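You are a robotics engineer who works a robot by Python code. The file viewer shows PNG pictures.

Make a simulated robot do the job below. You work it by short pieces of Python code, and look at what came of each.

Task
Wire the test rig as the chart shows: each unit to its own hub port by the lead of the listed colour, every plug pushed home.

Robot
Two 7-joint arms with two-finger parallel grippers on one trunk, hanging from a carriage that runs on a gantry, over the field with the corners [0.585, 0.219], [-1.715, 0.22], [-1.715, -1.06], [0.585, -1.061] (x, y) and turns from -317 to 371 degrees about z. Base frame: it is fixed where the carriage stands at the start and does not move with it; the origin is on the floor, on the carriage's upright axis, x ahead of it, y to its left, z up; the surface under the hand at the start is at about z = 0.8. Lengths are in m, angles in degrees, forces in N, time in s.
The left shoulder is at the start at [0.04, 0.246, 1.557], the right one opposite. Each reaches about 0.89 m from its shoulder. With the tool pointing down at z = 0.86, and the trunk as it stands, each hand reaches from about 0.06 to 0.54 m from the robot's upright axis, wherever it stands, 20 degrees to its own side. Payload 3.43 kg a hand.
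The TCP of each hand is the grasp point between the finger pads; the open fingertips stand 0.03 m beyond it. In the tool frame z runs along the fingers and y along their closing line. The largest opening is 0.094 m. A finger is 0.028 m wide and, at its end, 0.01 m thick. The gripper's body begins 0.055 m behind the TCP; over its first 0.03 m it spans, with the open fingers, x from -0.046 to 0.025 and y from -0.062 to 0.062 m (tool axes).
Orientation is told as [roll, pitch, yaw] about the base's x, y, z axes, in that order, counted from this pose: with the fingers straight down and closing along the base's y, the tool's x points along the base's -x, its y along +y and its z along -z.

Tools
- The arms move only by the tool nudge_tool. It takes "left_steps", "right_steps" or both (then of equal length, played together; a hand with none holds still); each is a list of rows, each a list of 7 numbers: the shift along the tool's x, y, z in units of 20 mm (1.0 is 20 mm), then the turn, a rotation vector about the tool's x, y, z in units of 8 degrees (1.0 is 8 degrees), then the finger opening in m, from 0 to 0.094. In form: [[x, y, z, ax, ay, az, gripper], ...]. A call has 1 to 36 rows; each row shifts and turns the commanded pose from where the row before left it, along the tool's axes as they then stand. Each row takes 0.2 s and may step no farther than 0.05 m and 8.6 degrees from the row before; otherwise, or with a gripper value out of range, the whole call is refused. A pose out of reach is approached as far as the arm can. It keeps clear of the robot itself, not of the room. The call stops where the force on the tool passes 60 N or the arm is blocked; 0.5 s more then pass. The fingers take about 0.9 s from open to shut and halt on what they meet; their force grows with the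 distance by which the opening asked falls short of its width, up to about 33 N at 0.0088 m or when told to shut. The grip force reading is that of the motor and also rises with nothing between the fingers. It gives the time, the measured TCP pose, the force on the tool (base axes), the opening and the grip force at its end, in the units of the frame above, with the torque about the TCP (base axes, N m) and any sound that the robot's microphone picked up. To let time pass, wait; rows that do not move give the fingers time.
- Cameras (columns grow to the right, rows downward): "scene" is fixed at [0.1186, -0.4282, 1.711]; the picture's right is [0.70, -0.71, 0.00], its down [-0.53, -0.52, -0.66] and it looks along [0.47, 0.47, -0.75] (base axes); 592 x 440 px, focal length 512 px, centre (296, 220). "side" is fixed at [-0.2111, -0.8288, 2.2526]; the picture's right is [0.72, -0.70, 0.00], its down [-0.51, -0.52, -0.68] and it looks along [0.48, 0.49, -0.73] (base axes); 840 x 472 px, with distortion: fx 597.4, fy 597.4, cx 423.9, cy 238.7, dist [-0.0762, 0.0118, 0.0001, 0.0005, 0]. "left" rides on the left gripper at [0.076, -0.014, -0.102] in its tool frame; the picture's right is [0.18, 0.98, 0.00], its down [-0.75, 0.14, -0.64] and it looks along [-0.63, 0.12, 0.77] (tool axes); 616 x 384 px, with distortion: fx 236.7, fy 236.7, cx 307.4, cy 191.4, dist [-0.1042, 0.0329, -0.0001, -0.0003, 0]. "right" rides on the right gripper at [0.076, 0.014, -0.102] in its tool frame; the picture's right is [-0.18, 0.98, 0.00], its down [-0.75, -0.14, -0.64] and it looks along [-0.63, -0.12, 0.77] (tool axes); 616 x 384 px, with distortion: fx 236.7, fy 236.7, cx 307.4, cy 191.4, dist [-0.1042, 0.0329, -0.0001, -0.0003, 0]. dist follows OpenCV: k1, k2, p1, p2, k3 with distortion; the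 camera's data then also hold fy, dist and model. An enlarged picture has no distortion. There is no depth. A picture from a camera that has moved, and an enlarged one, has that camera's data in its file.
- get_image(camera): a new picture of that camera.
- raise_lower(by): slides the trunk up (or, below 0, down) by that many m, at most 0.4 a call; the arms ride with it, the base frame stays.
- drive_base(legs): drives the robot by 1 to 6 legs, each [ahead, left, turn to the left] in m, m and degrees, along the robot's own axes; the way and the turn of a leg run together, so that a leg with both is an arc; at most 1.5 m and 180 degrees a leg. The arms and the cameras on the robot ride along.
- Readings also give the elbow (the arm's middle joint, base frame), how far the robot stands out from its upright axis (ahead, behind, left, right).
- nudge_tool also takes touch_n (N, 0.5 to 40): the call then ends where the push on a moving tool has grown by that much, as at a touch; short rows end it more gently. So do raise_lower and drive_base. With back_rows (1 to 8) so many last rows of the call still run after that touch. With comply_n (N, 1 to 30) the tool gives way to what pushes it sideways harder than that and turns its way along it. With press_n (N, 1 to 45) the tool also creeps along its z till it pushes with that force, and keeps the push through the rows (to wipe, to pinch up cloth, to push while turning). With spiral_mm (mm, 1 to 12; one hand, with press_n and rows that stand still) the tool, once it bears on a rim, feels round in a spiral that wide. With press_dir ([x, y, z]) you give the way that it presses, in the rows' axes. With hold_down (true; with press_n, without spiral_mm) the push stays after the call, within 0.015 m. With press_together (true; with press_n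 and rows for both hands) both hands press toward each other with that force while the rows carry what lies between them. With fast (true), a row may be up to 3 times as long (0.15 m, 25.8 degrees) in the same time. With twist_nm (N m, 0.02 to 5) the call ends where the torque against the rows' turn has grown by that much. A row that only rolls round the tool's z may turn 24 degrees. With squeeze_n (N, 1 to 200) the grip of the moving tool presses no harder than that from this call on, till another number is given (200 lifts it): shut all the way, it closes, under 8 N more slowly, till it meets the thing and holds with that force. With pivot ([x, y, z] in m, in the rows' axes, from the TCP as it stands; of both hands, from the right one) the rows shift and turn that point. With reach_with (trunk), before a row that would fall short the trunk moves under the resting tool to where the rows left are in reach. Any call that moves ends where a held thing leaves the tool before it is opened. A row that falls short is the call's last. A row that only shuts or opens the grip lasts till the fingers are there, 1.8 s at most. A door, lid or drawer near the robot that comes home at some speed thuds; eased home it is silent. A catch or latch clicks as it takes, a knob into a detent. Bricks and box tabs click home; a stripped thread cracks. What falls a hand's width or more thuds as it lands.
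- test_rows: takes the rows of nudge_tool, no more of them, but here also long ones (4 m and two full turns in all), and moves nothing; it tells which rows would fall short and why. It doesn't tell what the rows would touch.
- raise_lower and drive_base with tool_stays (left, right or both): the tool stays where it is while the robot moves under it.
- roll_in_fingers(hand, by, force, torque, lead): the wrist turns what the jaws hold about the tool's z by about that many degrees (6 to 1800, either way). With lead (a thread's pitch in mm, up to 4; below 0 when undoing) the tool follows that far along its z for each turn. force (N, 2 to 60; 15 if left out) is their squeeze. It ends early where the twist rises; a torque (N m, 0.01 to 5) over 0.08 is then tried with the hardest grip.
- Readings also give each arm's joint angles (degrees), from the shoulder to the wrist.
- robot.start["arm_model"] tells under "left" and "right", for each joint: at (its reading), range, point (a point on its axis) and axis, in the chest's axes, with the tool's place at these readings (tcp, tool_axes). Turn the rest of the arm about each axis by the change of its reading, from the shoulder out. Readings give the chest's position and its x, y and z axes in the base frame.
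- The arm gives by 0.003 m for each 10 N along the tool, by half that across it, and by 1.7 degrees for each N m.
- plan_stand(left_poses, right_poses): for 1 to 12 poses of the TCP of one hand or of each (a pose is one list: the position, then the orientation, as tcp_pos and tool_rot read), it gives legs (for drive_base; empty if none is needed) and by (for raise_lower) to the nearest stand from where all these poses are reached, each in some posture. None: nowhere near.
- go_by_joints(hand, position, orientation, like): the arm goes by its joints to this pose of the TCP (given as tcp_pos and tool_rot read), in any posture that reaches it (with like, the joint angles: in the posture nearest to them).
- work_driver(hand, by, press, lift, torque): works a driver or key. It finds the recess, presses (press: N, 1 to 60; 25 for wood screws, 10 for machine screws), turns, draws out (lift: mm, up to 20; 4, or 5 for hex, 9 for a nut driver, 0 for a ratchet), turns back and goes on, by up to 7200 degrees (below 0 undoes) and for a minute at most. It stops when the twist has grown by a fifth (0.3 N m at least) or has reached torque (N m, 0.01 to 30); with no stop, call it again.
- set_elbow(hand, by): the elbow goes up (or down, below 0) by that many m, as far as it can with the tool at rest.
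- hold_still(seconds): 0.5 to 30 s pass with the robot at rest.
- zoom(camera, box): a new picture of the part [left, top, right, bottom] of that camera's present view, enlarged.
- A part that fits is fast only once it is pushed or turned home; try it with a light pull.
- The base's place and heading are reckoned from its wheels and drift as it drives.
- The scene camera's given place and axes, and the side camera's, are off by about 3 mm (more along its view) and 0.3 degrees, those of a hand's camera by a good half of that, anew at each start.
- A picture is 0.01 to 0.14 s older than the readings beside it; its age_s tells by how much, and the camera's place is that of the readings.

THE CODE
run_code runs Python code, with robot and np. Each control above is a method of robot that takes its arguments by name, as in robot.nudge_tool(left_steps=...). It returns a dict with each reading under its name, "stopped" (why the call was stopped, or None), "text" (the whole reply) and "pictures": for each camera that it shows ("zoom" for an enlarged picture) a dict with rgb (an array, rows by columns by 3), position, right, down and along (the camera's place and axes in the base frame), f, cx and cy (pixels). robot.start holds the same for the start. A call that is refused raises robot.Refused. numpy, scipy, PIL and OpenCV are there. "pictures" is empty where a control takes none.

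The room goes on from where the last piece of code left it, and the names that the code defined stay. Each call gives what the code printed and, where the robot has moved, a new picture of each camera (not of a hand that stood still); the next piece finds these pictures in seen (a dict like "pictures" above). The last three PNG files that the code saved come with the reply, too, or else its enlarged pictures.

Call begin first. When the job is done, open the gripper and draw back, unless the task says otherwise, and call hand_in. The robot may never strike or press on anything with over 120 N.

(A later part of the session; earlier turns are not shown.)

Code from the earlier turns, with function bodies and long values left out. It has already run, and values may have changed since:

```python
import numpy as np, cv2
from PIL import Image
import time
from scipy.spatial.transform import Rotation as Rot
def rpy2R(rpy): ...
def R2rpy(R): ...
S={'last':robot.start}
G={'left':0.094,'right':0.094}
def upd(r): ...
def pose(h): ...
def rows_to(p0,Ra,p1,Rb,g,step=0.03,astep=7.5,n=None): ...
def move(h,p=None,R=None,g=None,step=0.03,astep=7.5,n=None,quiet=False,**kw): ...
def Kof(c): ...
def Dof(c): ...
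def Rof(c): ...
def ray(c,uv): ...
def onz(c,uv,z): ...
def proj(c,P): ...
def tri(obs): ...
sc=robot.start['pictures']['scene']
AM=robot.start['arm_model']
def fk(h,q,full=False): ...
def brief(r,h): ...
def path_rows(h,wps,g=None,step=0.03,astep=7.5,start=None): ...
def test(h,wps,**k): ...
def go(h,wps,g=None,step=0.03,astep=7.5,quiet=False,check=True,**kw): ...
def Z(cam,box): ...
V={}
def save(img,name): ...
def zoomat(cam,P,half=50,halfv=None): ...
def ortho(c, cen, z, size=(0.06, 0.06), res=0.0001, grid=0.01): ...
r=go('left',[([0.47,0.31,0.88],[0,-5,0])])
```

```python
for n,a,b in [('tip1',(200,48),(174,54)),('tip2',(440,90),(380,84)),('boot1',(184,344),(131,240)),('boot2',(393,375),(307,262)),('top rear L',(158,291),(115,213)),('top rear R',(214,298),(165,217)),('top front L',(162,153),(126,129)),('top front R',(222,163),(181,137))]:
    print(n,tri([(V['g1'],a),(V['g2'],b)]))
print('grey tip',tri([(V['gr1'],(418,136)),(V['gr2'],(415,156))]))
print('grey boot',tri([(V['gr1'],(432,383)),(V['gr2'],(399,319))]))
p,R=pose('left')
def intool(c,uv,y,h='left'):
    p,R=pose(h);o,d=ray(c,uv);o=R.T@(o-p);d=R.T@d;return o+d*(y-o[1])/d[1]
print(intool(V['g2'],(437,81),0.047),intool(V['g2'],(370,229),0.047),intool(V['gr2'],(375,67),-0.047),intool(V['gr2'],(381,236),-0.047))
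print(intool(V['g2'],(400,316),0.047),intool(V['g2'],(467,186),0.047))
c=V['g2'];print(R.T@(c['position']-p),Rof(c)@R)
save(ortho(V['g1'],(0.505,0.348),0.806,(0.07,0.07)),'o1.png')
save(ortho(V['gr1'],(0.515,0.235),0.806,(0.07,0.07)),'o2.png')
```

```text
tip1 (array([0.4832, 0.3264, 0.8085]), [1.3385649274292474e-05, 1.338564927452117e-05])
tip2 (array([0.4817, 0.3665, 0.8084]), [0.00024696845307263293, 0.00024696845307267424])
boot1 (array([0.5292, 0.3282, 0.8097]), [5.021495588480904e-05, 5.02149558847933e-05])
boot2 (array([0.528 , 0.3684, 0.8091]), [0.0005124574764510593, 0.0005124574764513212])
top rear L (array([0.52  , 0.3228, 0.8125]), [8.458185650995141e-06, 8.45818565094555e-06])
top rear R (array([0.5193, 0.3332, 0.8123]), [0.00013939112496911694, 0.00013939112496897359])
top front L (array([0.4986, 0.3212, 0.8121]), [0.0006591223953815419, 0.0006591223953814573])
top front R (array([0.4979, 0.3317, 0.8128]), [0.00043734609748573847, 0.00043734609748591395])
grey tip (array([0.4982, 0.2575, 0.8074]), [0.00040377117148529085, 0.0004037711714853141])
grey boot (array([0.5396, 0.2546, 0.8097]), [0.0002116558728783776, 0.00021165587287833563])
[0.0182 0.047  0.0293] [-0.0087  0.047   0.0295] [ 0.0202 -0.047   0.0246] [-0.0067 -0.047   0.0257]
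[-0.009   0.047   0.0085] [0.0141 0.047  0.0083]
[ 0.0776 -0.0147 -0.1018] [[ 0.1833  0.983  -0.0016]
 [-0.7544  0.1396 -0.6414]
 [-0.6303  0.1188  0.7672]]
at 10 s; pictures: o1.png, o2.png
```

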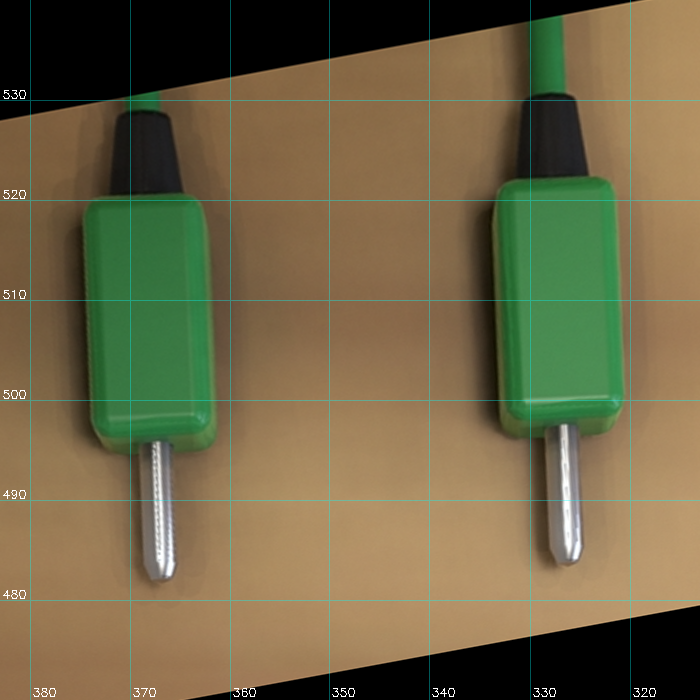

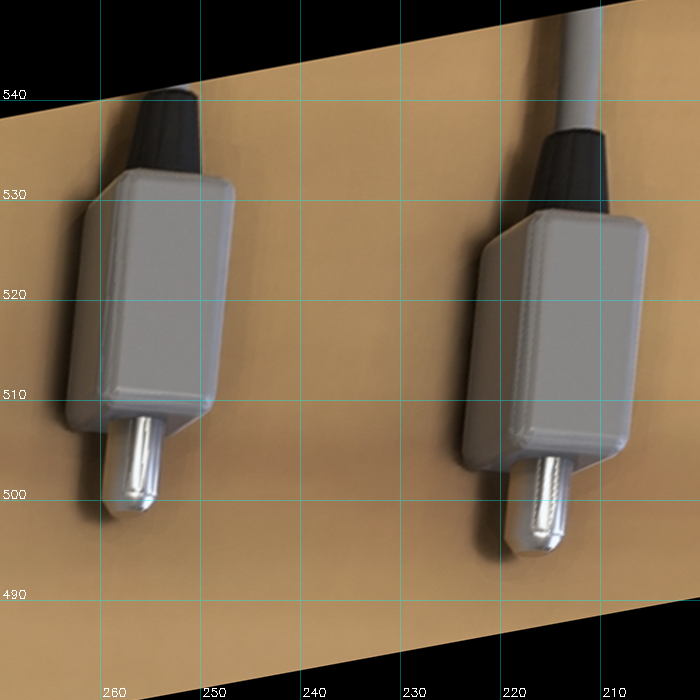

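```python
from scipy.optimize import least_squares
def ik(h,P,R,chest,q0=None,w=0.002,heading=0):
    lo,hi=np.array(AM[h]['range']).T
    Rz=Rot.from_euler('z',heading,degrees=True).as_matrix()
    P=Rz.T@(np.array(P)-chest);R=Rz.T@R
    qn=np.array([15,10,0,70,0,-50,0.]) if q0 is None else np.array(q0,float)
    def f(q):
        p,r=fk(h,q);return np.r_[(p-P)*100,Rot.from_matrix(R.T@r).as_rotvec()*30,(q-qn)*w]
    s=least_squares(f,np.clip(qn,lo+3,hi-3),bounds=(lo+2,hi-2))
    p,r,pts,_=fk(h,s.x,True)
    return s.x.round(0),round(float(np.linalg.norm(s.fun[:6])),2),(Rz@pts[3]+chest).round(2)
poses={'pick y.51':([.53,.51,.83],[0,45,0]),'pick y.33':([.53,.33,.83],[0,45,0]),'pick y.06':([.53,.06,.83],[0,45,0]),'pickB':([.63,.35,.83],[0,45,0]),
'base':([.825,.55,.865],[0,-45,20]),'claw':([.822,.388,.865],[0,-45,0]),'power':([.825,.06,.865],[0,-45,-20]),'hub1':([.735,.455,.86],[0,-45,0]),'hub10':([.735,.16,.86],[0,-45,0])}
for ch in ([0.25,0,1.5],[0.3,0,1.556],[0.35,0,1.556]):
    print(ch)
    for k,(p,o) in poses.items(): print('  ',k,*ik('left',p,rpy2R(o),np.array(ch)))
print(robot.plan_stand(left_poses=[p+o for p,o in poses.values()]))
```

```text
[0.25, 0, 1.5]
   pick y.51 [ 29.  22.   6.  10.  -0. -86. -22.] 0.17 [0.47 0.37 1.24]
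   pick y.33 [   8.    6.    5.   51.   -2. -105.   -5.] 0.0 [0.37 0.28 1.17]
   pick y.06 [  14.  -14.   -9.   40.    5. -100.   12.] 0.0 [0.4  0.16 1.19]
   pickB [ 36.   8.   1.  10.  -0. -90.  -8.] 1.71 [0.51 0.3  1.25]
   base [ 25.  20.  15.  25.  -9. -10.   8.] 0.0 [0.45 0.37 1.23]
   claw [ 11.  12.   9.  52. -15. -18.   4.] 0.0 [0.38 0.32 1.18]
   power [ 14.  -7. -14.  50.  -1. -20.  -6.] 0.0 [0.4  0.2  1.18]
   hub1 [ -1.  16.  16.  61. -24. -16.   7.] 0.0 [0.31 0.35 1.18]
   hub10 [ -6.  -3. -12.  73.  12. -22.   1.] 0.0 [0.29 0.22 1.16]
[0.3, 0, 1.556]
   pick y.51 [ 23.  21.   8.  10.  -0. -78. -22.] 1.86 [0.49 0.37 1.28]
   pick y.33 [  8.   6.   5.  39.  -3. -93.  -5.] 0.0 [0.42 0.29 1.23]
   pick y.06 [ 18. -15.  -7.  20.   4. -84.  13.] 0.0 [0.47 0.16 1.25]
   pickB [ 30.   8.   2.  10.  -0. -83.  -8.] 2.78 [0.54 0.29 1.28]
   base [ 28.  24. -29.  10.  -1.   7.  49.] 0.79 [0.51 0.37 1.29]
   claw [  9.  12.   7.  44. -14.  -8.   3.] 0.0 [0.42 0.32 1.23]
   power [ 12.  -8. -13.  41.  -1. -10.  -7.] 0.0 [0.44 0.19 1.23]
   hub1 [ -3.  17.  13.  52. -21.  -4.   6.] 0.0 [0.35 0.35 1.23]
   hub10 [ -8.  -4. -11.  64.  11. -11.   1.] 0.0 [0.32 0.22 1.22]
[0.35, 0, 1.556]
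   pick y.51 [ 19.  21.  10.  11.  -1. -77. -23.] 0.07 [0.52 0.37 1.27]
   pick y.33 [ -2.   6.   6.  52.  -3. -95.  -5.] 0.0 [0.41 0.28 1.22]
   pick y.06 [  3. -13. -12.  40.   6. -90.  11.] 0.0 [0.44 0.16 1.23]
   pickB [ 27.   8.   3.  10.  -0. -82.  -9.] 0.43 [0.57 0.3  1.27]
   base [ 11.  19.  17.  34. -11.  -4.  11.] 0.0 [0.48 0.37 1.25]
   claw [ -1.  12.   9.  55. -15. -10.   5.] 0.0 [0.41 0.32 1.22]
   power [  1.  -6. -16.  54.   1. -12.  -6.] 0.0 [0.43 0.2  1.22]
   hub1 [-11.  17.  15.  59. -21.  -4.   7.] 0.0 [0.36 0.35 1.23]
   hub10 [-16.  -3. -12.  71.  12. -10.   1.] 0.0 [0.33 0.22 1.22]
{'stopped': None, 'text': 'legs: [[0.225, 0.0, 0.0]]\nby: -0.4', 'legs': [[0.225, 0.0, 0.0]], 'by': -0.4, 'pictures': {}}
at 10 s; pictures: scene, side
```

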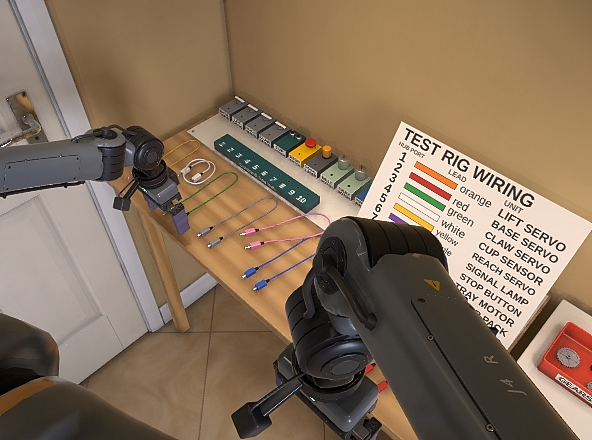

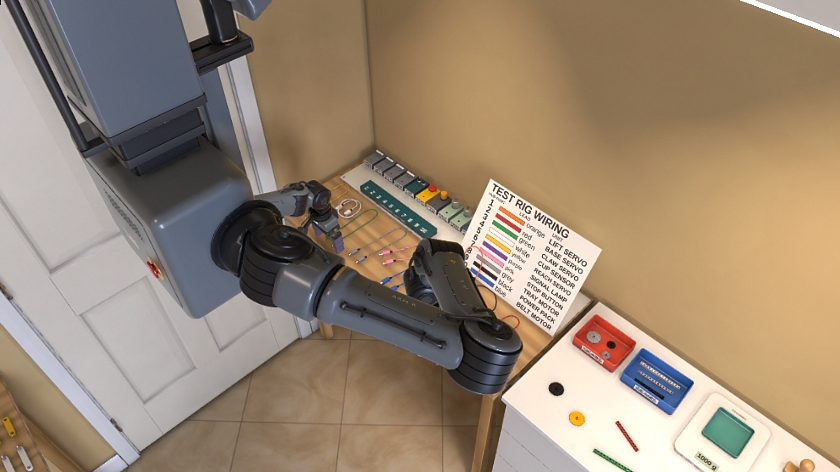

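```python
r=go('left',[([0.45,0.31,0.98],[0,-10,0]),([0.30,0.30,1.0],[0,-10,0])])
print(r['left_joint angles'])
q,e,el=ik('right',[0.28,-0.28,1.0],rpy2R([0,-15,0]),np.array(r['chest position']));print(q,e,el)
r=upd(robot.go_by_joints(hand='right',position=[0.28,-0.28,1.0],orientation=[0,-15,0],like=[float(x) for x in q]))
brief(r,'right');print(r['right_joint angles'],r['chest position'])
a=Z('scene',[230,190,460,400])
```

```text
left t 12.8 pos [0.3013, 0.3, 1.0012] rot [0.2, -10.2, -0.2] F [-0.3, -0.2, 0.4] M [0.03, 0.0, -0.01] gap 0.094 gf 0.0 stop None
[-25.8, -7.2, 15.9, 113.3, -15.3, -76.3, -2.3]
[-33.  -5.  11. 117. -13. -68.   1.] 0.0 [-0.12 -0.23  1.26]
right t 18.0 pos [0.2799, -0.2803, 0.9995] rot [0.0, -14.9, -0.1] F [-0.3, -0.2, 0.2] M [0.04, -0.01, 0.02] gap 0.0938 gf 0.0 stop None
[-32.9, -4.3, 10.8, 116.6, -13.9, -68.2, 2.7] [-0.0007, 0.0005, 1.5577]
at 18 s; pictures: scene, right, left, side, 035_zoom.png
```

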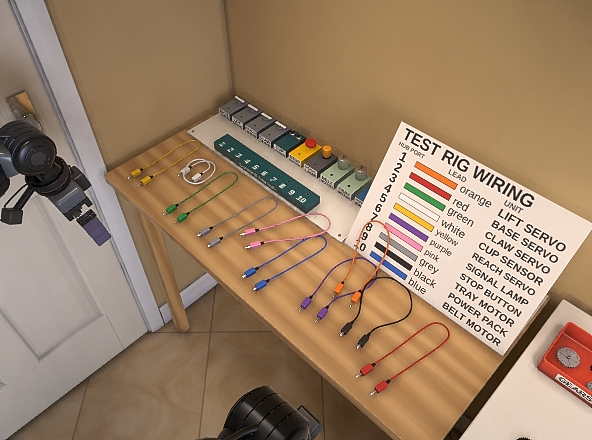

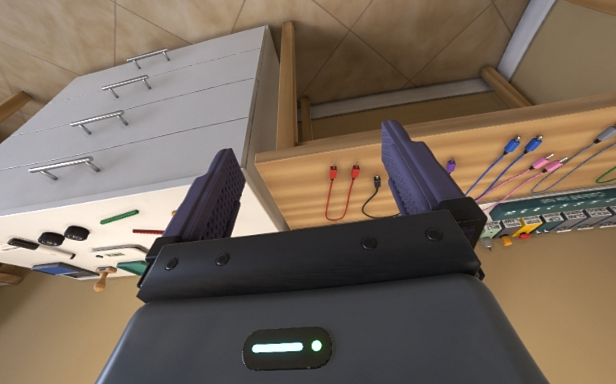

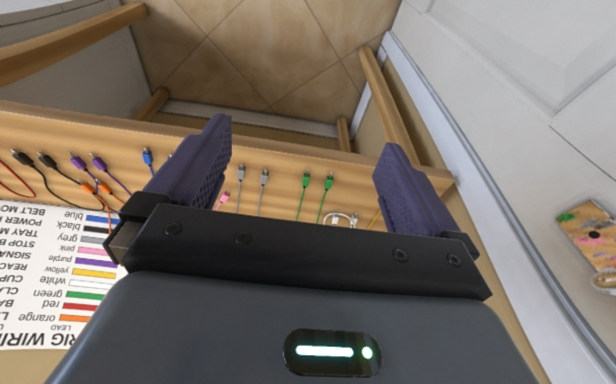

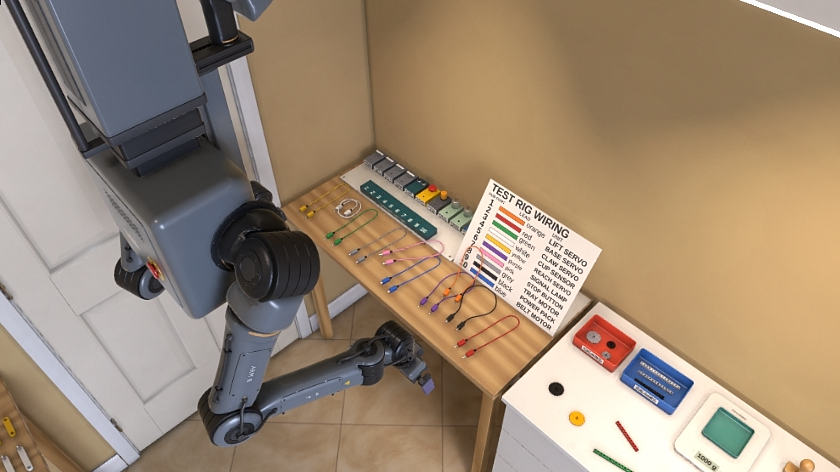

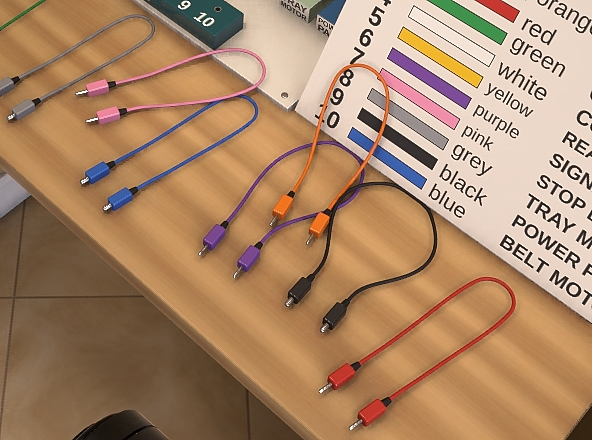

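```python
V['chart']=Z('scene',[335,110,592,365])
V['scene0']=robot.get_image(camera='scene')['pictures']['scene']
V['side0']=robot.get_image(camera='side')['pictures']['side']
V['table0']=Z('scene',[95,85,395,310])
c=V['chart']
src=np.float32([proj(c,onz(sc,uv,0.8)) for uv in [(402,122),(592,221),(502,355),(345,243)]])
M=cv2.getPerspectiveTransform(src,np.float32([[0,0],[560,0],[560,400],[0,400]]))
save(cv2.warpPerspective(c['rgb'],M,(560,400),flags=cv2.INTER_CUBIC),'chart.png')
r=upd(robot.drive_base(legs=[[0.35,0,0]]))
brief(r,'left');brief(r,'right');print(r['robot x, y, heading'],r['chest position'])
```

```text
left t 24.4 pos [0.5717, 0.3011, 1.0003] rot [0.0, -10.1, 0.0] F [0.4, -0.3, 0.1] M [-0.02, 0.01, 0.01] gap 0.094 gf 0.1 stop stopped in leg 1: the robot was blocked (the scanner: something stands in the base's way); the commanded pose is now the measured one
   >> stops so far: 1
   >> stopped in leg 1: the robot was blocked (the scanner: something stands in the base's way); the commanded pose is now the measured one
right t 24.4 pos [0.5524, -0.2801, 1.0003] rot [0.1, -14.9, -0.1] F [-0.6, -0.2, 1.5] M [0.0, -0.02, -0.02] gap 0.0938 gf 0.0 stop stopped in leg 1: the robot was blocked (the scanner: something stands in the base's way); the commanded pose is now the measured one
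   >> stops so far: 1
   >> stopped in leg 1: the robot was blocked (the scanner: something stands in the base's way); the commanded pose is now the measured one
[0.2712, 0.001, 0.1] [0.2712, -0.0006, 1.5569]
at 24 s; pictures: scene, right, left, side, chart.png
```

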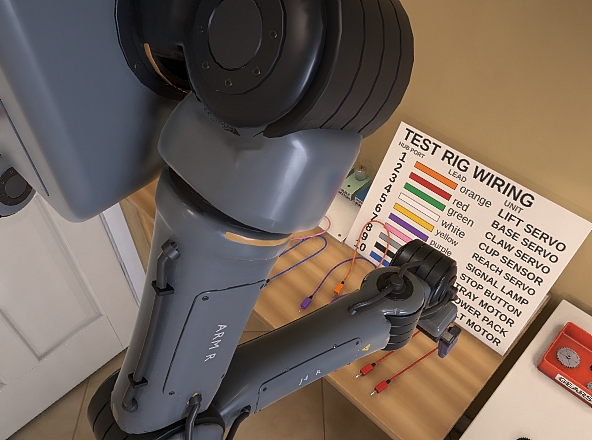

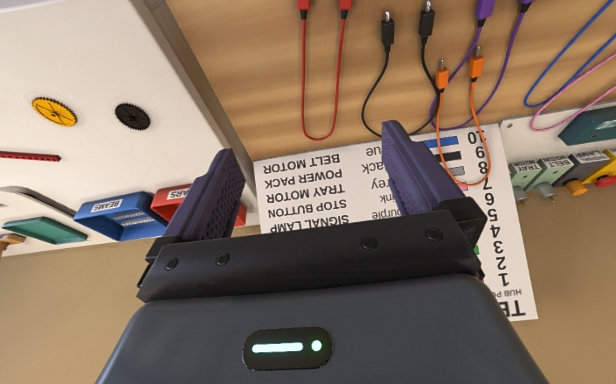

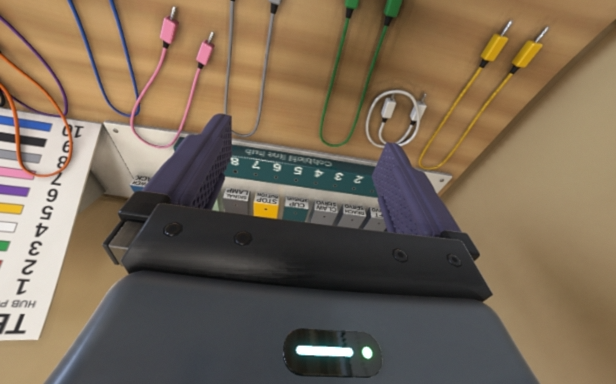

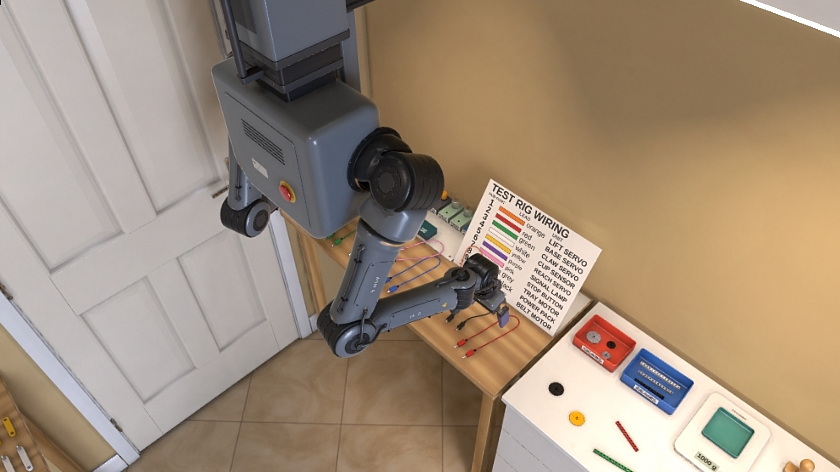

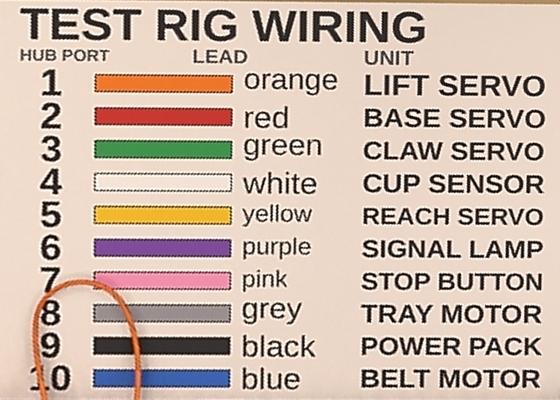

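```python
CH={'orange':(1,'lift'),'red':(2,'base'),'green':(3,'claw'),'white':(4,'cup'),'yellow':(5,'reach'),'purple':(6,'lamp'),'pink':(7,'stop'),'grey':(8,'tray'),'black':(9,'power'),'blue':(10,'belt')}
r=go('right',[([0.50,-0.30,1.05],[0,-20,0])])
r=upd(robot.raise_lower(by=-0.05));print(r['chest position'])
r=go('left',[([0.60,0.31,0.97],[0,-5,0]),([0.76,0.40,0.95],[0,-5,0])]);print(r['left_joint angles'])
V['rig1']=zoomat('left',[0.80,0.42,0.83],110)
```

```text
right t 25.5 pos [0.4987, -0.2984, 1.0495] rot [0.0, -20.0, -0.1] F [-0.8, -0.8, 0.2] M [0.0, 0.03, 0.02] gap 0.0938 gf 0.0 stop None
   >> stops so far: 1
[0.2721, 0.0005, 1.5076]
left t 28.9 pos [0.7597, 0.4009, 0.9474] rot [-0.3, -5.2, 0.0] F [0.0, 0.4, 0.0] M [0.03, -0.01, -0.02] gap 0.094 gf 0.0 stop None
   >> stops so far: 1
[11.2, 4.3, 22.1, 75.6, -14.8, -82.7, -7.8]
at 29 s; pictures: scene, right, left, side, 049_zoom.png
```

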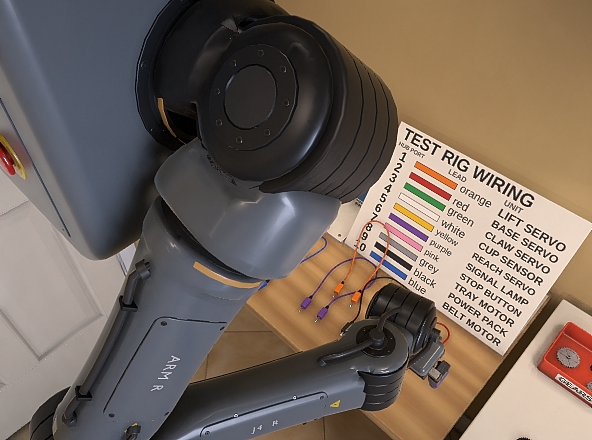

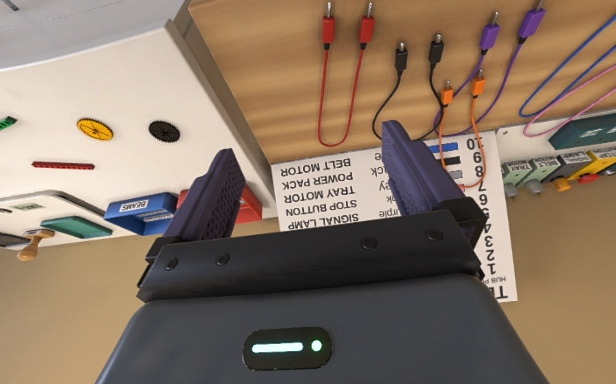

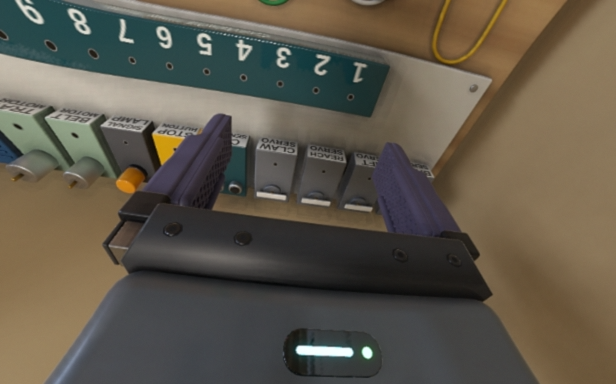

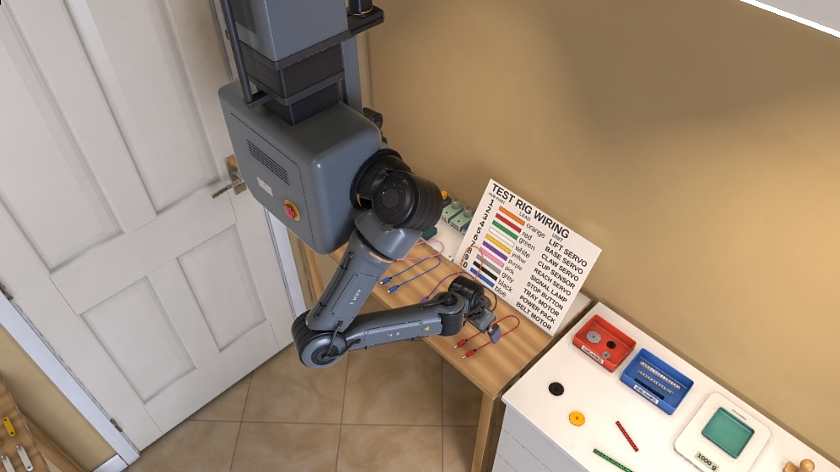

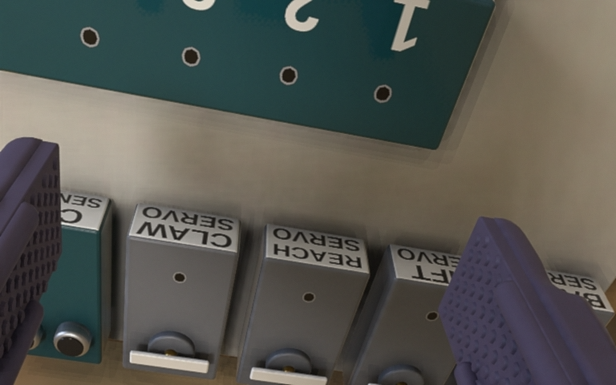

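```python
def tiles(cam,boxes):
    return [Z(cam,b) for b in boxes]
TB=[[0,0,206,128],[205,0,411,128],[410,0,616,128],[0,110,206,238],[205,110,411,238],[410,110,616,238]]
views=[]
def snap(h='left'):
    r=upd(robot.hold_still(seconds=0.5))
    p,R=pose(h);d={'p':p,'R':R,'full':robot.get_image(camera=h)['pictures'][h],'tiles':tiles(h,TB)};views.append(d);return d
snap()
for p,o in [([0.77,0.49,0.95],[0,-5,10]),([0.77,0.30,0.95],[0,-5,0]),([0.77,0.20,0.95],[0,-5,0]),([0.76,0.13,0.96],[0,-10,-15]),([0.74,0.17,0.92],[0,-40,-10]),([0.74,0.28,0.92],[0,-40,0]),([0.74,0.39,0.92],[0,-40,0]),([0.75,0.48,0.92],[0,-40,15]),([0.72,0.36,0.90],[0,-45,-25]),([0.72,0.30,0.90],[0,-45,25])]:
    r=go('left',[(p,o)],quiet=True);print(r['left_joint angles'],r['left_elbow'],r['left_wrist_force']);snap()
im=[cv2.resize(v['full']['rgb'],(410,256),interpolation=cv2.INTER_AREA) for v in views]
im.append(im[0]*0)
save(np.vstack([np.hstack(im[i:i+3]) for i in range(0,12,3)]),'views.png')
```

```text
[18.1, 10.7, 28.3, 64.1, -12.8, -80.3, -7.7] [0.4409, 0.3246, 1.2037] [0.0, 0.5, 0.1]
[8.8, 1.7, 7.5, 79.7, -8.3, -83.3, 0.3] [0.3953, 0.258, 1.1808] [-1.0, -0.5, -0.4]
[9.8, -0.1, -6.9, 78.5, -1.6, -83.7, 8.7] [0.3999, 0.2417, 1.1837] [-0.7, -1.0, 0.3]
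[6.1, -0.6, -14.2, 84.5, -5.9, -80.5, 4.7] [0.3765, 0.2362, 1.1722] [0.0, -0.5, -0.3]
[-9.9, 6.4, -14.9, 89.1, 1.2, -37.9, 6.2] [0.2839, 0.2784, 1.1711] [-0.5, -0.5, 0.4]
[-11.7, 10.3, -4.2, 89.9, -4.1, -37.5, 12.9] [0.2715, 0.3035, 1.1765] [0.0, -0.8, 0.1]
[-10.8, 17.3, 7.4, 84.7, -19.7, -32.3, 19.7] [0.2804, 0.3491, 1.1854] [1.0, 0.5, 0.4]
[-6.3, 18.6, 13.4, 77.2, -16.0, -32.8, 23.7] [0.3082, 0.3619, 1.189] [1.1, 0.9, -0.4]
[-10.0, 24.7, 4.0, 76.7, -35.6, -13.2, 11.5] [0.2889, 0.3881, 1.2032] [-0.1, 0.4, 0.2]
[-12.3, -3.7, -1.4, 84.8, 23.5, -27.2, 4.8] [0.2693, 0.2223, 1.1714] [0.6, -0.2, -0.3]
at 48 s; pictures: scene, left, side, views.png
```

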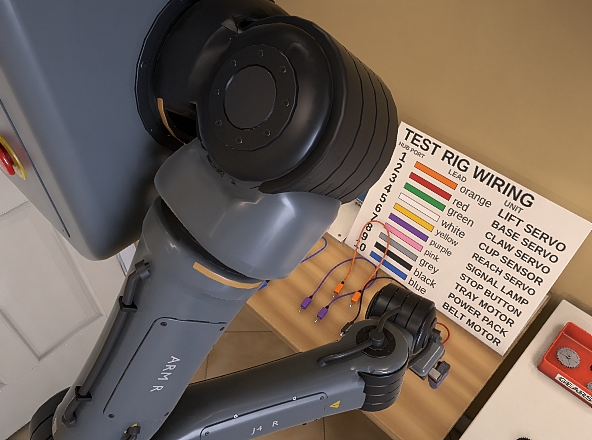

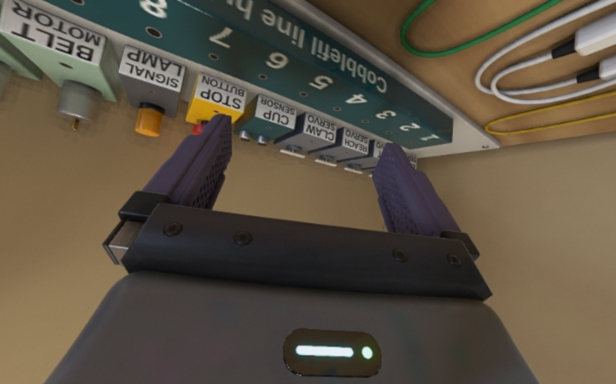

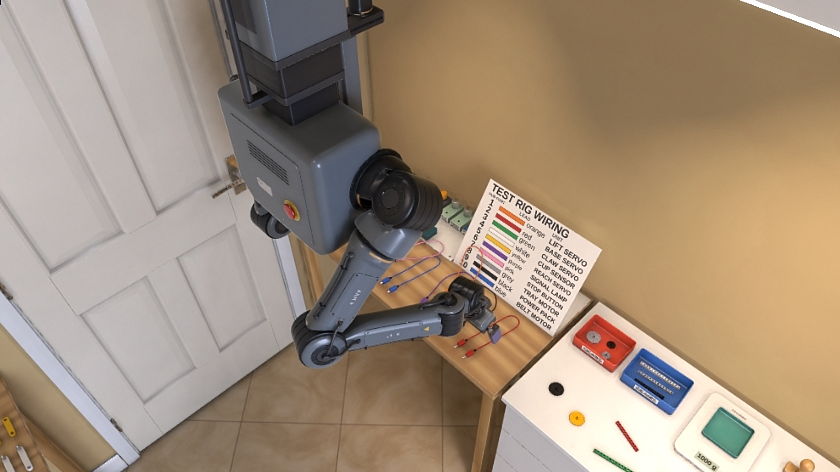

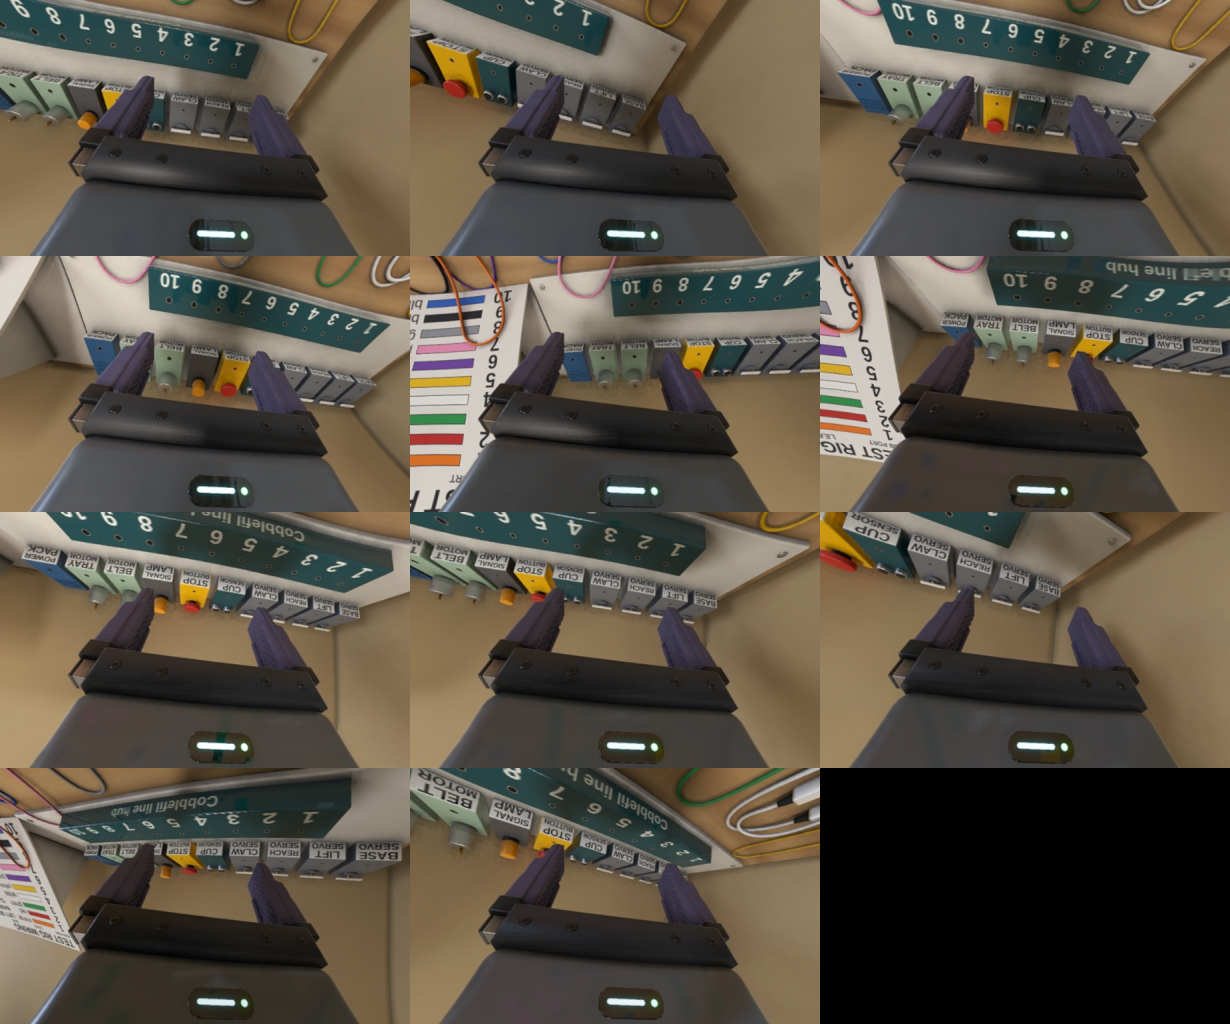

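```python
c=V['rig1']
v2=views[2]['full']
print(tri([(c,(382,93)),(V['scene0'],(229.9,139.6))]), tri([(c,(179,277)),(V['scene0'],(268.3,133.5))]))
print([onz(c,uv,0.825) for uv in [(382,93),(288,75),(190,56),(90,37)]])
print([onz(c,uv,0.829) for uv in [(432,316),(308,297),(179,277)]])
UN=['base','lift','reach','claw','cup','stop','lamp','belt','tray','power']
H={}
for i in range(10): H[i+1]=np.array([0.760,0.4535-0.0325*i,0.825])
for i,u in enumerate(UN): H[u]=np.array([0.846,0.555-0.056*i,0.829])
def best_tile(v,P,m=12):
    b=None
    for t in v['tiles']:
        if (P-t['position'])@t['along']<0.03: continue
        uv=proj(t,P);hh,ww=t['rgb'].shape[:2];d=min(uv[0],uv[1],ww-uv[0],hh-uv[1])
        if d>m and (b is None or d>b[0]): b=(d,t)
    return b and b[1]
def sheet(keys,sz=0.014,res=0.00025):
    rows=[]
    for v in views:
        row=[]
        for k in keys:
            t=best_tile(v,H[k]);n=int(sz/res)
            im=ortho(t,H[k][:2],H[k][2],(sz,sz),res,0) if t else np.zeros((n,n,3),'u1')
            im[0]=255;im[:,0]=255;row.append(im)
        rows.append(np.hstack(row))
    return np.vstack(rows)
save(sheet(list(H)),'sheet.png')
```

```text
(array([0.7481, 0.4336, 0.8444]), [0.0016002855418979103, 0.0016002855418977755]) (array([0.8322, 0.3774, 0.8476]), [0.00020521397970097385, 0.00020521397970118236])
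[array([0.7571, 0.4377, 0.825 ]), array([0.7573, 0.4048, 0.825 ]), array([0.7574, 0.3718, 0.825 ]), array([0.7577, 0.3392, 0.825 ])]
[array([0.8471, 0.4897, 0.829 ]), array([0.8474, 0.433 , 0.829 ]), array([0.8476, 0.3766, 0.829 ])]
at 48 s; pictures: sheet.png
```

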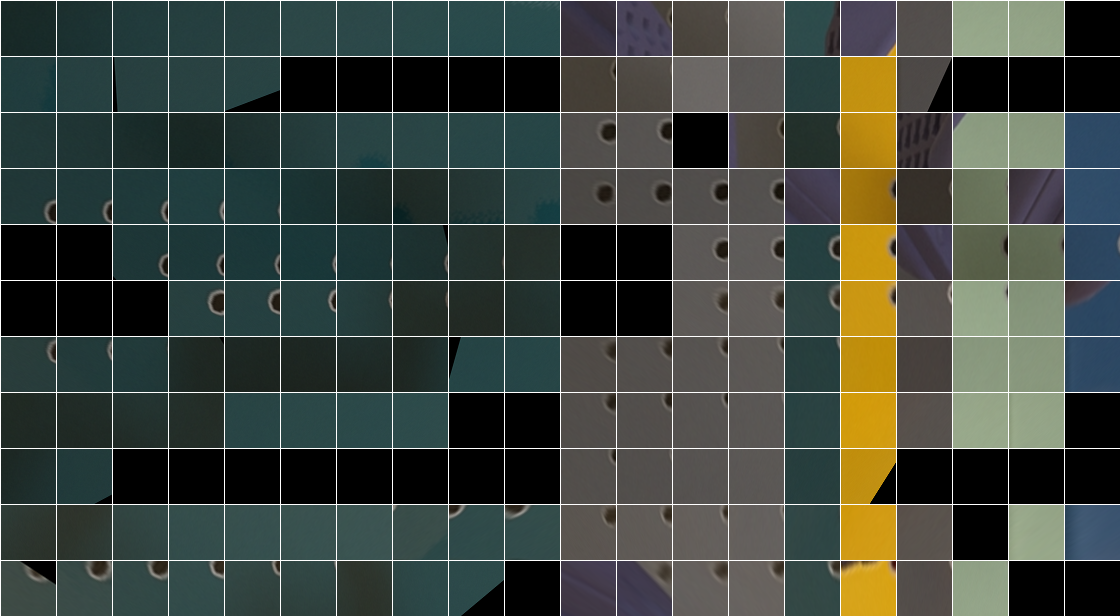

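```python
def pix_from_patch(v,k,dx,dy): 
    P=H[k]+[dx,dy,0];t=best_tile(v,H[k]);return (t,proj(t,P))
p1=tri([(c,(382,93)),pix_from_patch(views[3],1,-0.004,-0.00675),pix_from_patch(views[10],1,0.005,-0.002)]);print(p1)
p2=tri([(c,(308,297)),pix_from_patch(views[3],'reach',0.001,-0.0055),pix_from_patch(views[7],'reach',0.0055,-0.0067)]);print(p2)
for i in range(10): H[i+1]=p1[0]+[0,-0.0322*i,0]
for i,u in enumerate(UN): H[u]=p2[0]+[0,-0.0558*(i-2),0]
save(sheet(list(H)),'sheet.png')
```

```text
(array([0.7539, 0.4362, 0.8324]), [0.0005034393029865782, 0.0011634106067534991, 0.0009164695584135744])
(array([0.8442, 0.4332, 0.8327]), [0.0010744240533523668, 6.874752524993695e-05, 0.0011295115445614716])
at 48 s; pictures: sheet.png
```

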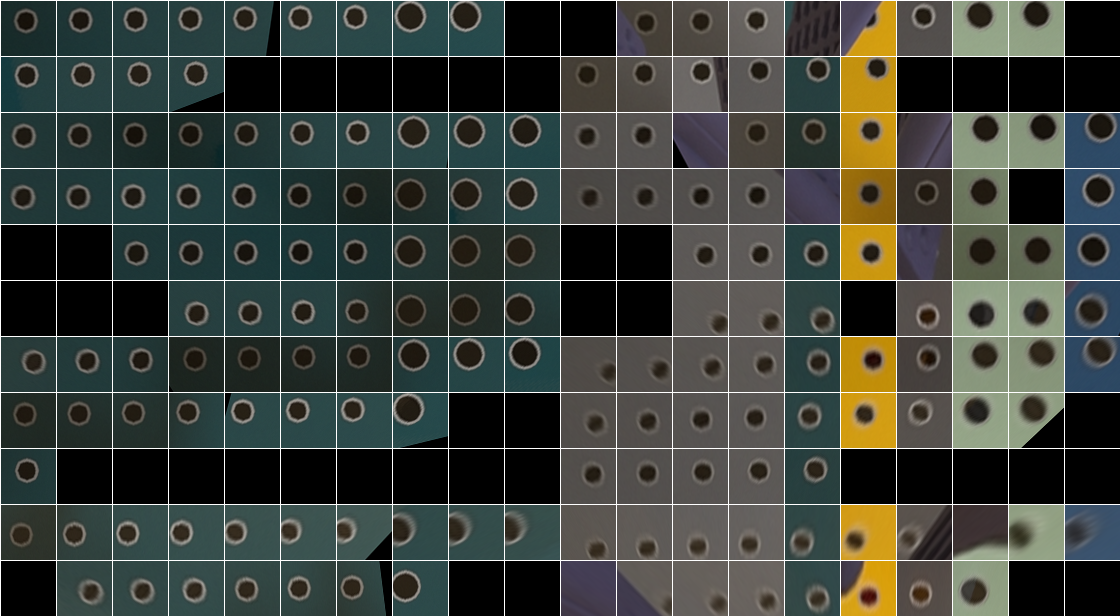

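```python
BIG={8,9,10,'belt','tray','power'}
def find_hole(t,P,big,sz=0.022,res=0.0001):
    im=ortho(t,P[:2],P[2],(sz,sz),res,0); g=im.astype('f4').sum(2)
    rr=(0.0029 if big else 0.0019)/res; n=int(rr+12)
    yy,xx=np.mgrid[-n:n+1,-n:n+1];d=np.hypot(xx,yy)
    T=np.where(d<rr,0,np.where(d<rr+7,1.0,0.6)).astype('f4')
    m=cv2.matchTemplate(g,T,cv2.TM_CCOEFF_NORMED);_,s,_,(j,i)=cv2.minMaxLoc(m)
    Q=np.array([P[0]+sz/2-(i+n+.5)*res,P[1]+sz/2-(j+n+.5)*res,P[2]])
    return Q,s
obs=[]
for vi,v in enumerate(views):
    for k in H:
        t=best_tile(v,H[k],20)
        if not t: continue
        d=H[k]-t['position']
        if -d[2]/np.linalg.norm(d)<0.3: continue
        Q,s=find_hole(t,H[k],k in BIG)
        if s>0.6 and np.linalg.norm(Q-H[k])<0.005: obs.append((vi,k,t,proj(t,Q),s))
print(len(obs))
keys=list(H)
def fixcam(c,x):
    # x: camera-frame shift (3), camera-frame rotation (3)
    Rc=Rof(c); Rn=Rot.from_rotvec(x[3:6]).as_matrix()@Rc
    d=dict(c);d['position']=np.array(c['position'])+Rc.T@x[:3];d['right'],d['down'],d['along']=Rn;return d
def res(x):
    out=[]
    for vi,k,t,uv,s in obs:
        P=x[6+3*keys.index(k):9+3*keys.index(k)]
        e=x[66+6*vi:72+6*vi]
        c_=fixcam(t,x[:6]+e);Xc=Rof(c_)@(P-c_['position'])
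        out.append((np.array([Xc[0]/Xc[2]*t['f']+t['cx'],Xc[1]/Xc[2]*t['f']+t['cy']])-uv)/0.6)
    e=x[66:].reshape(-1,6)
    return np.r_[np.concatenate(out),x[:3]/0.002,x[3:6]/np.radians(0.25),(e[:,:3]/0.0003).ravel(),(e[:,3:]/np.radians(0.08)).ravel()]
x0=np.r_[np.zeros(6),np.concatenate([H[k] for k in keys]),np.zeros(6*len(views))]
t0=time.time();s=least_squares(res,x0,loss='soft_l1',x_scale=0.001,max_nfev=15);x=s.x
print(time.time()-t0,'cam',x[:3]*1000,np.degrees(x[3:6]),'rms px',np.sqrt(np.mean(s.fun[:2*len(obs)]**2))*0.6)
for i,k in enumerate(keys): print(k,x[6+3*i:9+3*i],sum(o[1]==k for o in obs))
e=x[66:].reshape(-1,6);print(np.c_[e[:,:3]*1000,np.degrees(e[:,3:])].round(2))
```

```text
146
13.294259071350098 cam [-0.3977 -0.1443 -0.7184] [ 0.0225  0.0358 -0.1147] rms px 0.15986333583887055
1 [0.754  0.4364 0.8324] 8
2 [0.754  0.4043 0.8325] 7
3 [0.7541 0.3724 0.8325] 8
4 [0.7541 0.3405 0.8325] 9
5 [0.7542 0.3085 0.8326] 8
6 [0.7542 0.2766 0.8326] 9
7 [0.7542 0.2447 0.8327] 8
8 [0.7541 0.2128 0.8328] 8
9 [0.7542 0.1809 0.8329] 6
10 [0.7542 0.149  0.833 ] 5
base [0.8446 0.5441 0.8321] 5
lift [0.8446 0.4882 0.8322] 8
reach [0.8447 0.4323 0.8323] 8
claw [0.8448 0.3764 0.8323] 9
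cup [0.8448 0.3205 0.8324] 9
stop [0.8447 0.2647 0.8326] 7
lamp [0.845  0.2089 0.8326] 6
belt [0.845  0.153  0.8326] 8
tray [0.845  0.0973 0.8327] 5
power [0.8449 0.0416 0.8329] 5
[[ 0.19 -0.89 -1.05 -0.03  0.04 -0.05]
 [ 0.38 -1.99  0.58 -0.03 -0.03 -0.03]
 [ 0.27 -1.23  0.78 -0.03  0.02 -0.04]
 [ 0.01 -0.29  1.54 -0.   -0.02  0.03]
 [-0.06  0.2   0.66  0.02  0.01  0.02]
 [-0.26  0.86  0.78  0.03 -0.01  0.  ]
 [ 0.67  0.26 -0.9   0.01  0.   -0.06]
 [-0.41  0.19 -1.61  0.01  0.02  0.01]
 [ 0.51 -0.08 -0.15 -0.   -0.03 -0.  ]
 [-2.08  0.76 -0.07  0.03  0.02  0.01]
 [-0.15  1.34 -1.63  0.02 -0.   -0.  ]]
at 48 s; pictures: none, as the robot has not moved
```

```python
CAMX=x[:6].copy()
for i,k in enumerate(keys): H[k]=x[6+3*i:9+3*i].copy()
def brief(r,h):
    print(h,'t',r.get('time_s'),'pos',r[h+'_tcp_pos'],'rot',r[h+'_tool_rot'],'F',r[h+'_wrist_force'],'M',r[h+'_moment'],'gap',r[h+'_finger_gap'],'gf',r[h+'_finger_force'],'stop',r['stopped'])
    for l in r['text'].split('\n'):
        k=l.split(':')[0]
        if not (k.startswith('left_') or k.startswith('right_') or k in('time_s','robot x, y, heading','stands out','chest position','chest axes','trunk travel left (down, up)','stops so far') or 'joints allow' in k): print('   >>',l)
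CORN=np.array([-0.008,0,0.0285]); ZT=0.802
def grasp_pose(front,yaw,alpha=45,s0=0.023,h=0.001):
    # front: xy of the body's front face centre; yaw: direction of the cable end (0 = +x)
    R=rpy2R([0,alpha,yaw]);b=np.array([np.cos(np.radians(yaw)),np.sin(np.radians(yaw)),0])
    C=np.array([front[0],front[1],ZT+h])+b*s0
    return C-R@CORN,R
P,R=grasp_pose([0.4955,0.3675],1,h=0.03)
print(P,ik('left',P,R,np.array(S['last']['chest position'])))
q,e,el=ik('right',[0.66,-0.03,0.98],rpy2R([0,-25,70]),np.array(S['last']['chest position']));print(q,e,el)
test('right',[([0.66,-0.03,0.98],[0,-25,70])])
test('left',[([0.62,0.34,0.93],[0,0,0]),(P,R)])
```

```text
[0.533  0.3682 0.8578] (array([   3.,    8.,    9.,   60.,   -3., -109.,   -9.]), 0.0, array([0.36, 0.3 , 1.18]))
[ -6.  -9.  -4.  96. -55. -74. -13.] 0.0 [ 0.31 -0.19  1.17]
11 every row is in reach
14 every row is in reach
at 48 s; pictures: scene, side
```

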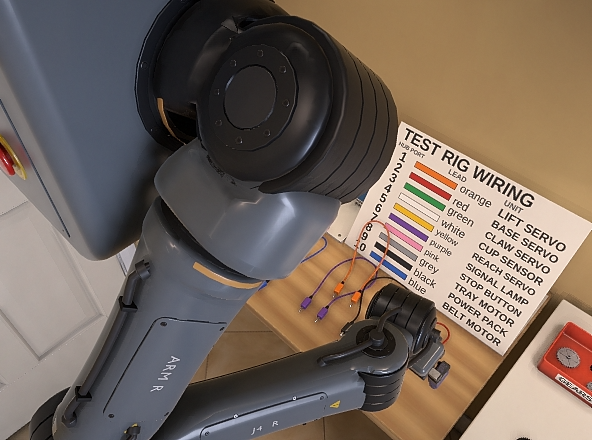

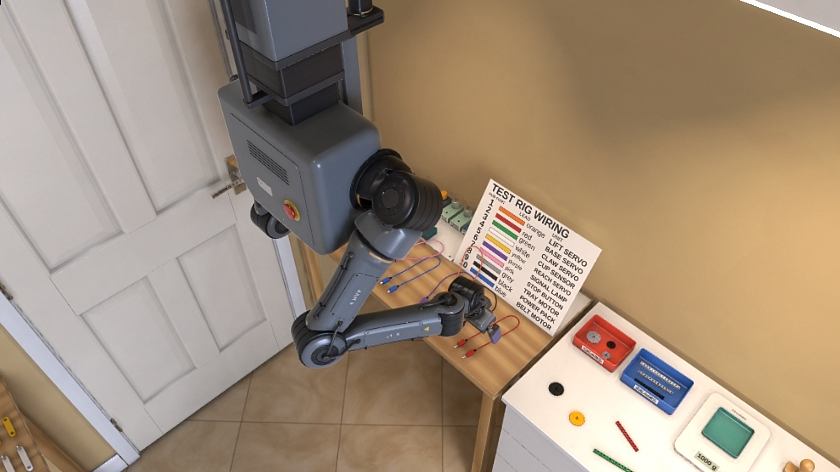

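```python
r=go('right',[([0.66,-0.03,0.98],[0,-25,70])]);print(r['right_joint angles'])
r=go('left',[([0.62,0.34,0.93],[0,0,0]),(P,R)],g=0.026);print(r['left_joint angles'])
def still(t=0.5): return upd(robot.hold_still(seconds=t))
still()
def ZL(P,half=50): return fixcam(zoomat('left',P,half),CAMX)
c=ZL([0.505,0.3675,0.81],70)
save(ortho(c,(0.505,0.3675),0.812,(0.06,0.06)),'o1.png')
d=zoomat('right',[0.56,0.3675,0.86],80);save(d['rgb'][::-1,::-1],'o2.png')
```

```text
right t 50.6 pos [0.6599, -0.0282, 0.9789] rot [0.0, -25.0, 69.9] F [-0.2, 0.3, 0.1] M [-0.01, -0.02, 0.02] gap 0.0938 gf 0.1 stop None
[-5.7, -8.4, -4.7, 95.1, -54.9, -72.7, -11.9]
left t 55.0 pos [0.5323, 0.3685, 0.8565] rot [0.3, 44.8, 1.1] F [0.2, -1.3, 0.6] M [0.0, 0.0, 0.0] gap 0.0258 gf 0.1 stop None
[12.1, 7.9, 25.9, 44.5, -60.1, -109.8, 38.3]
at 56 s; pictures: scene, right, left, side, o1.png, o2.png
```

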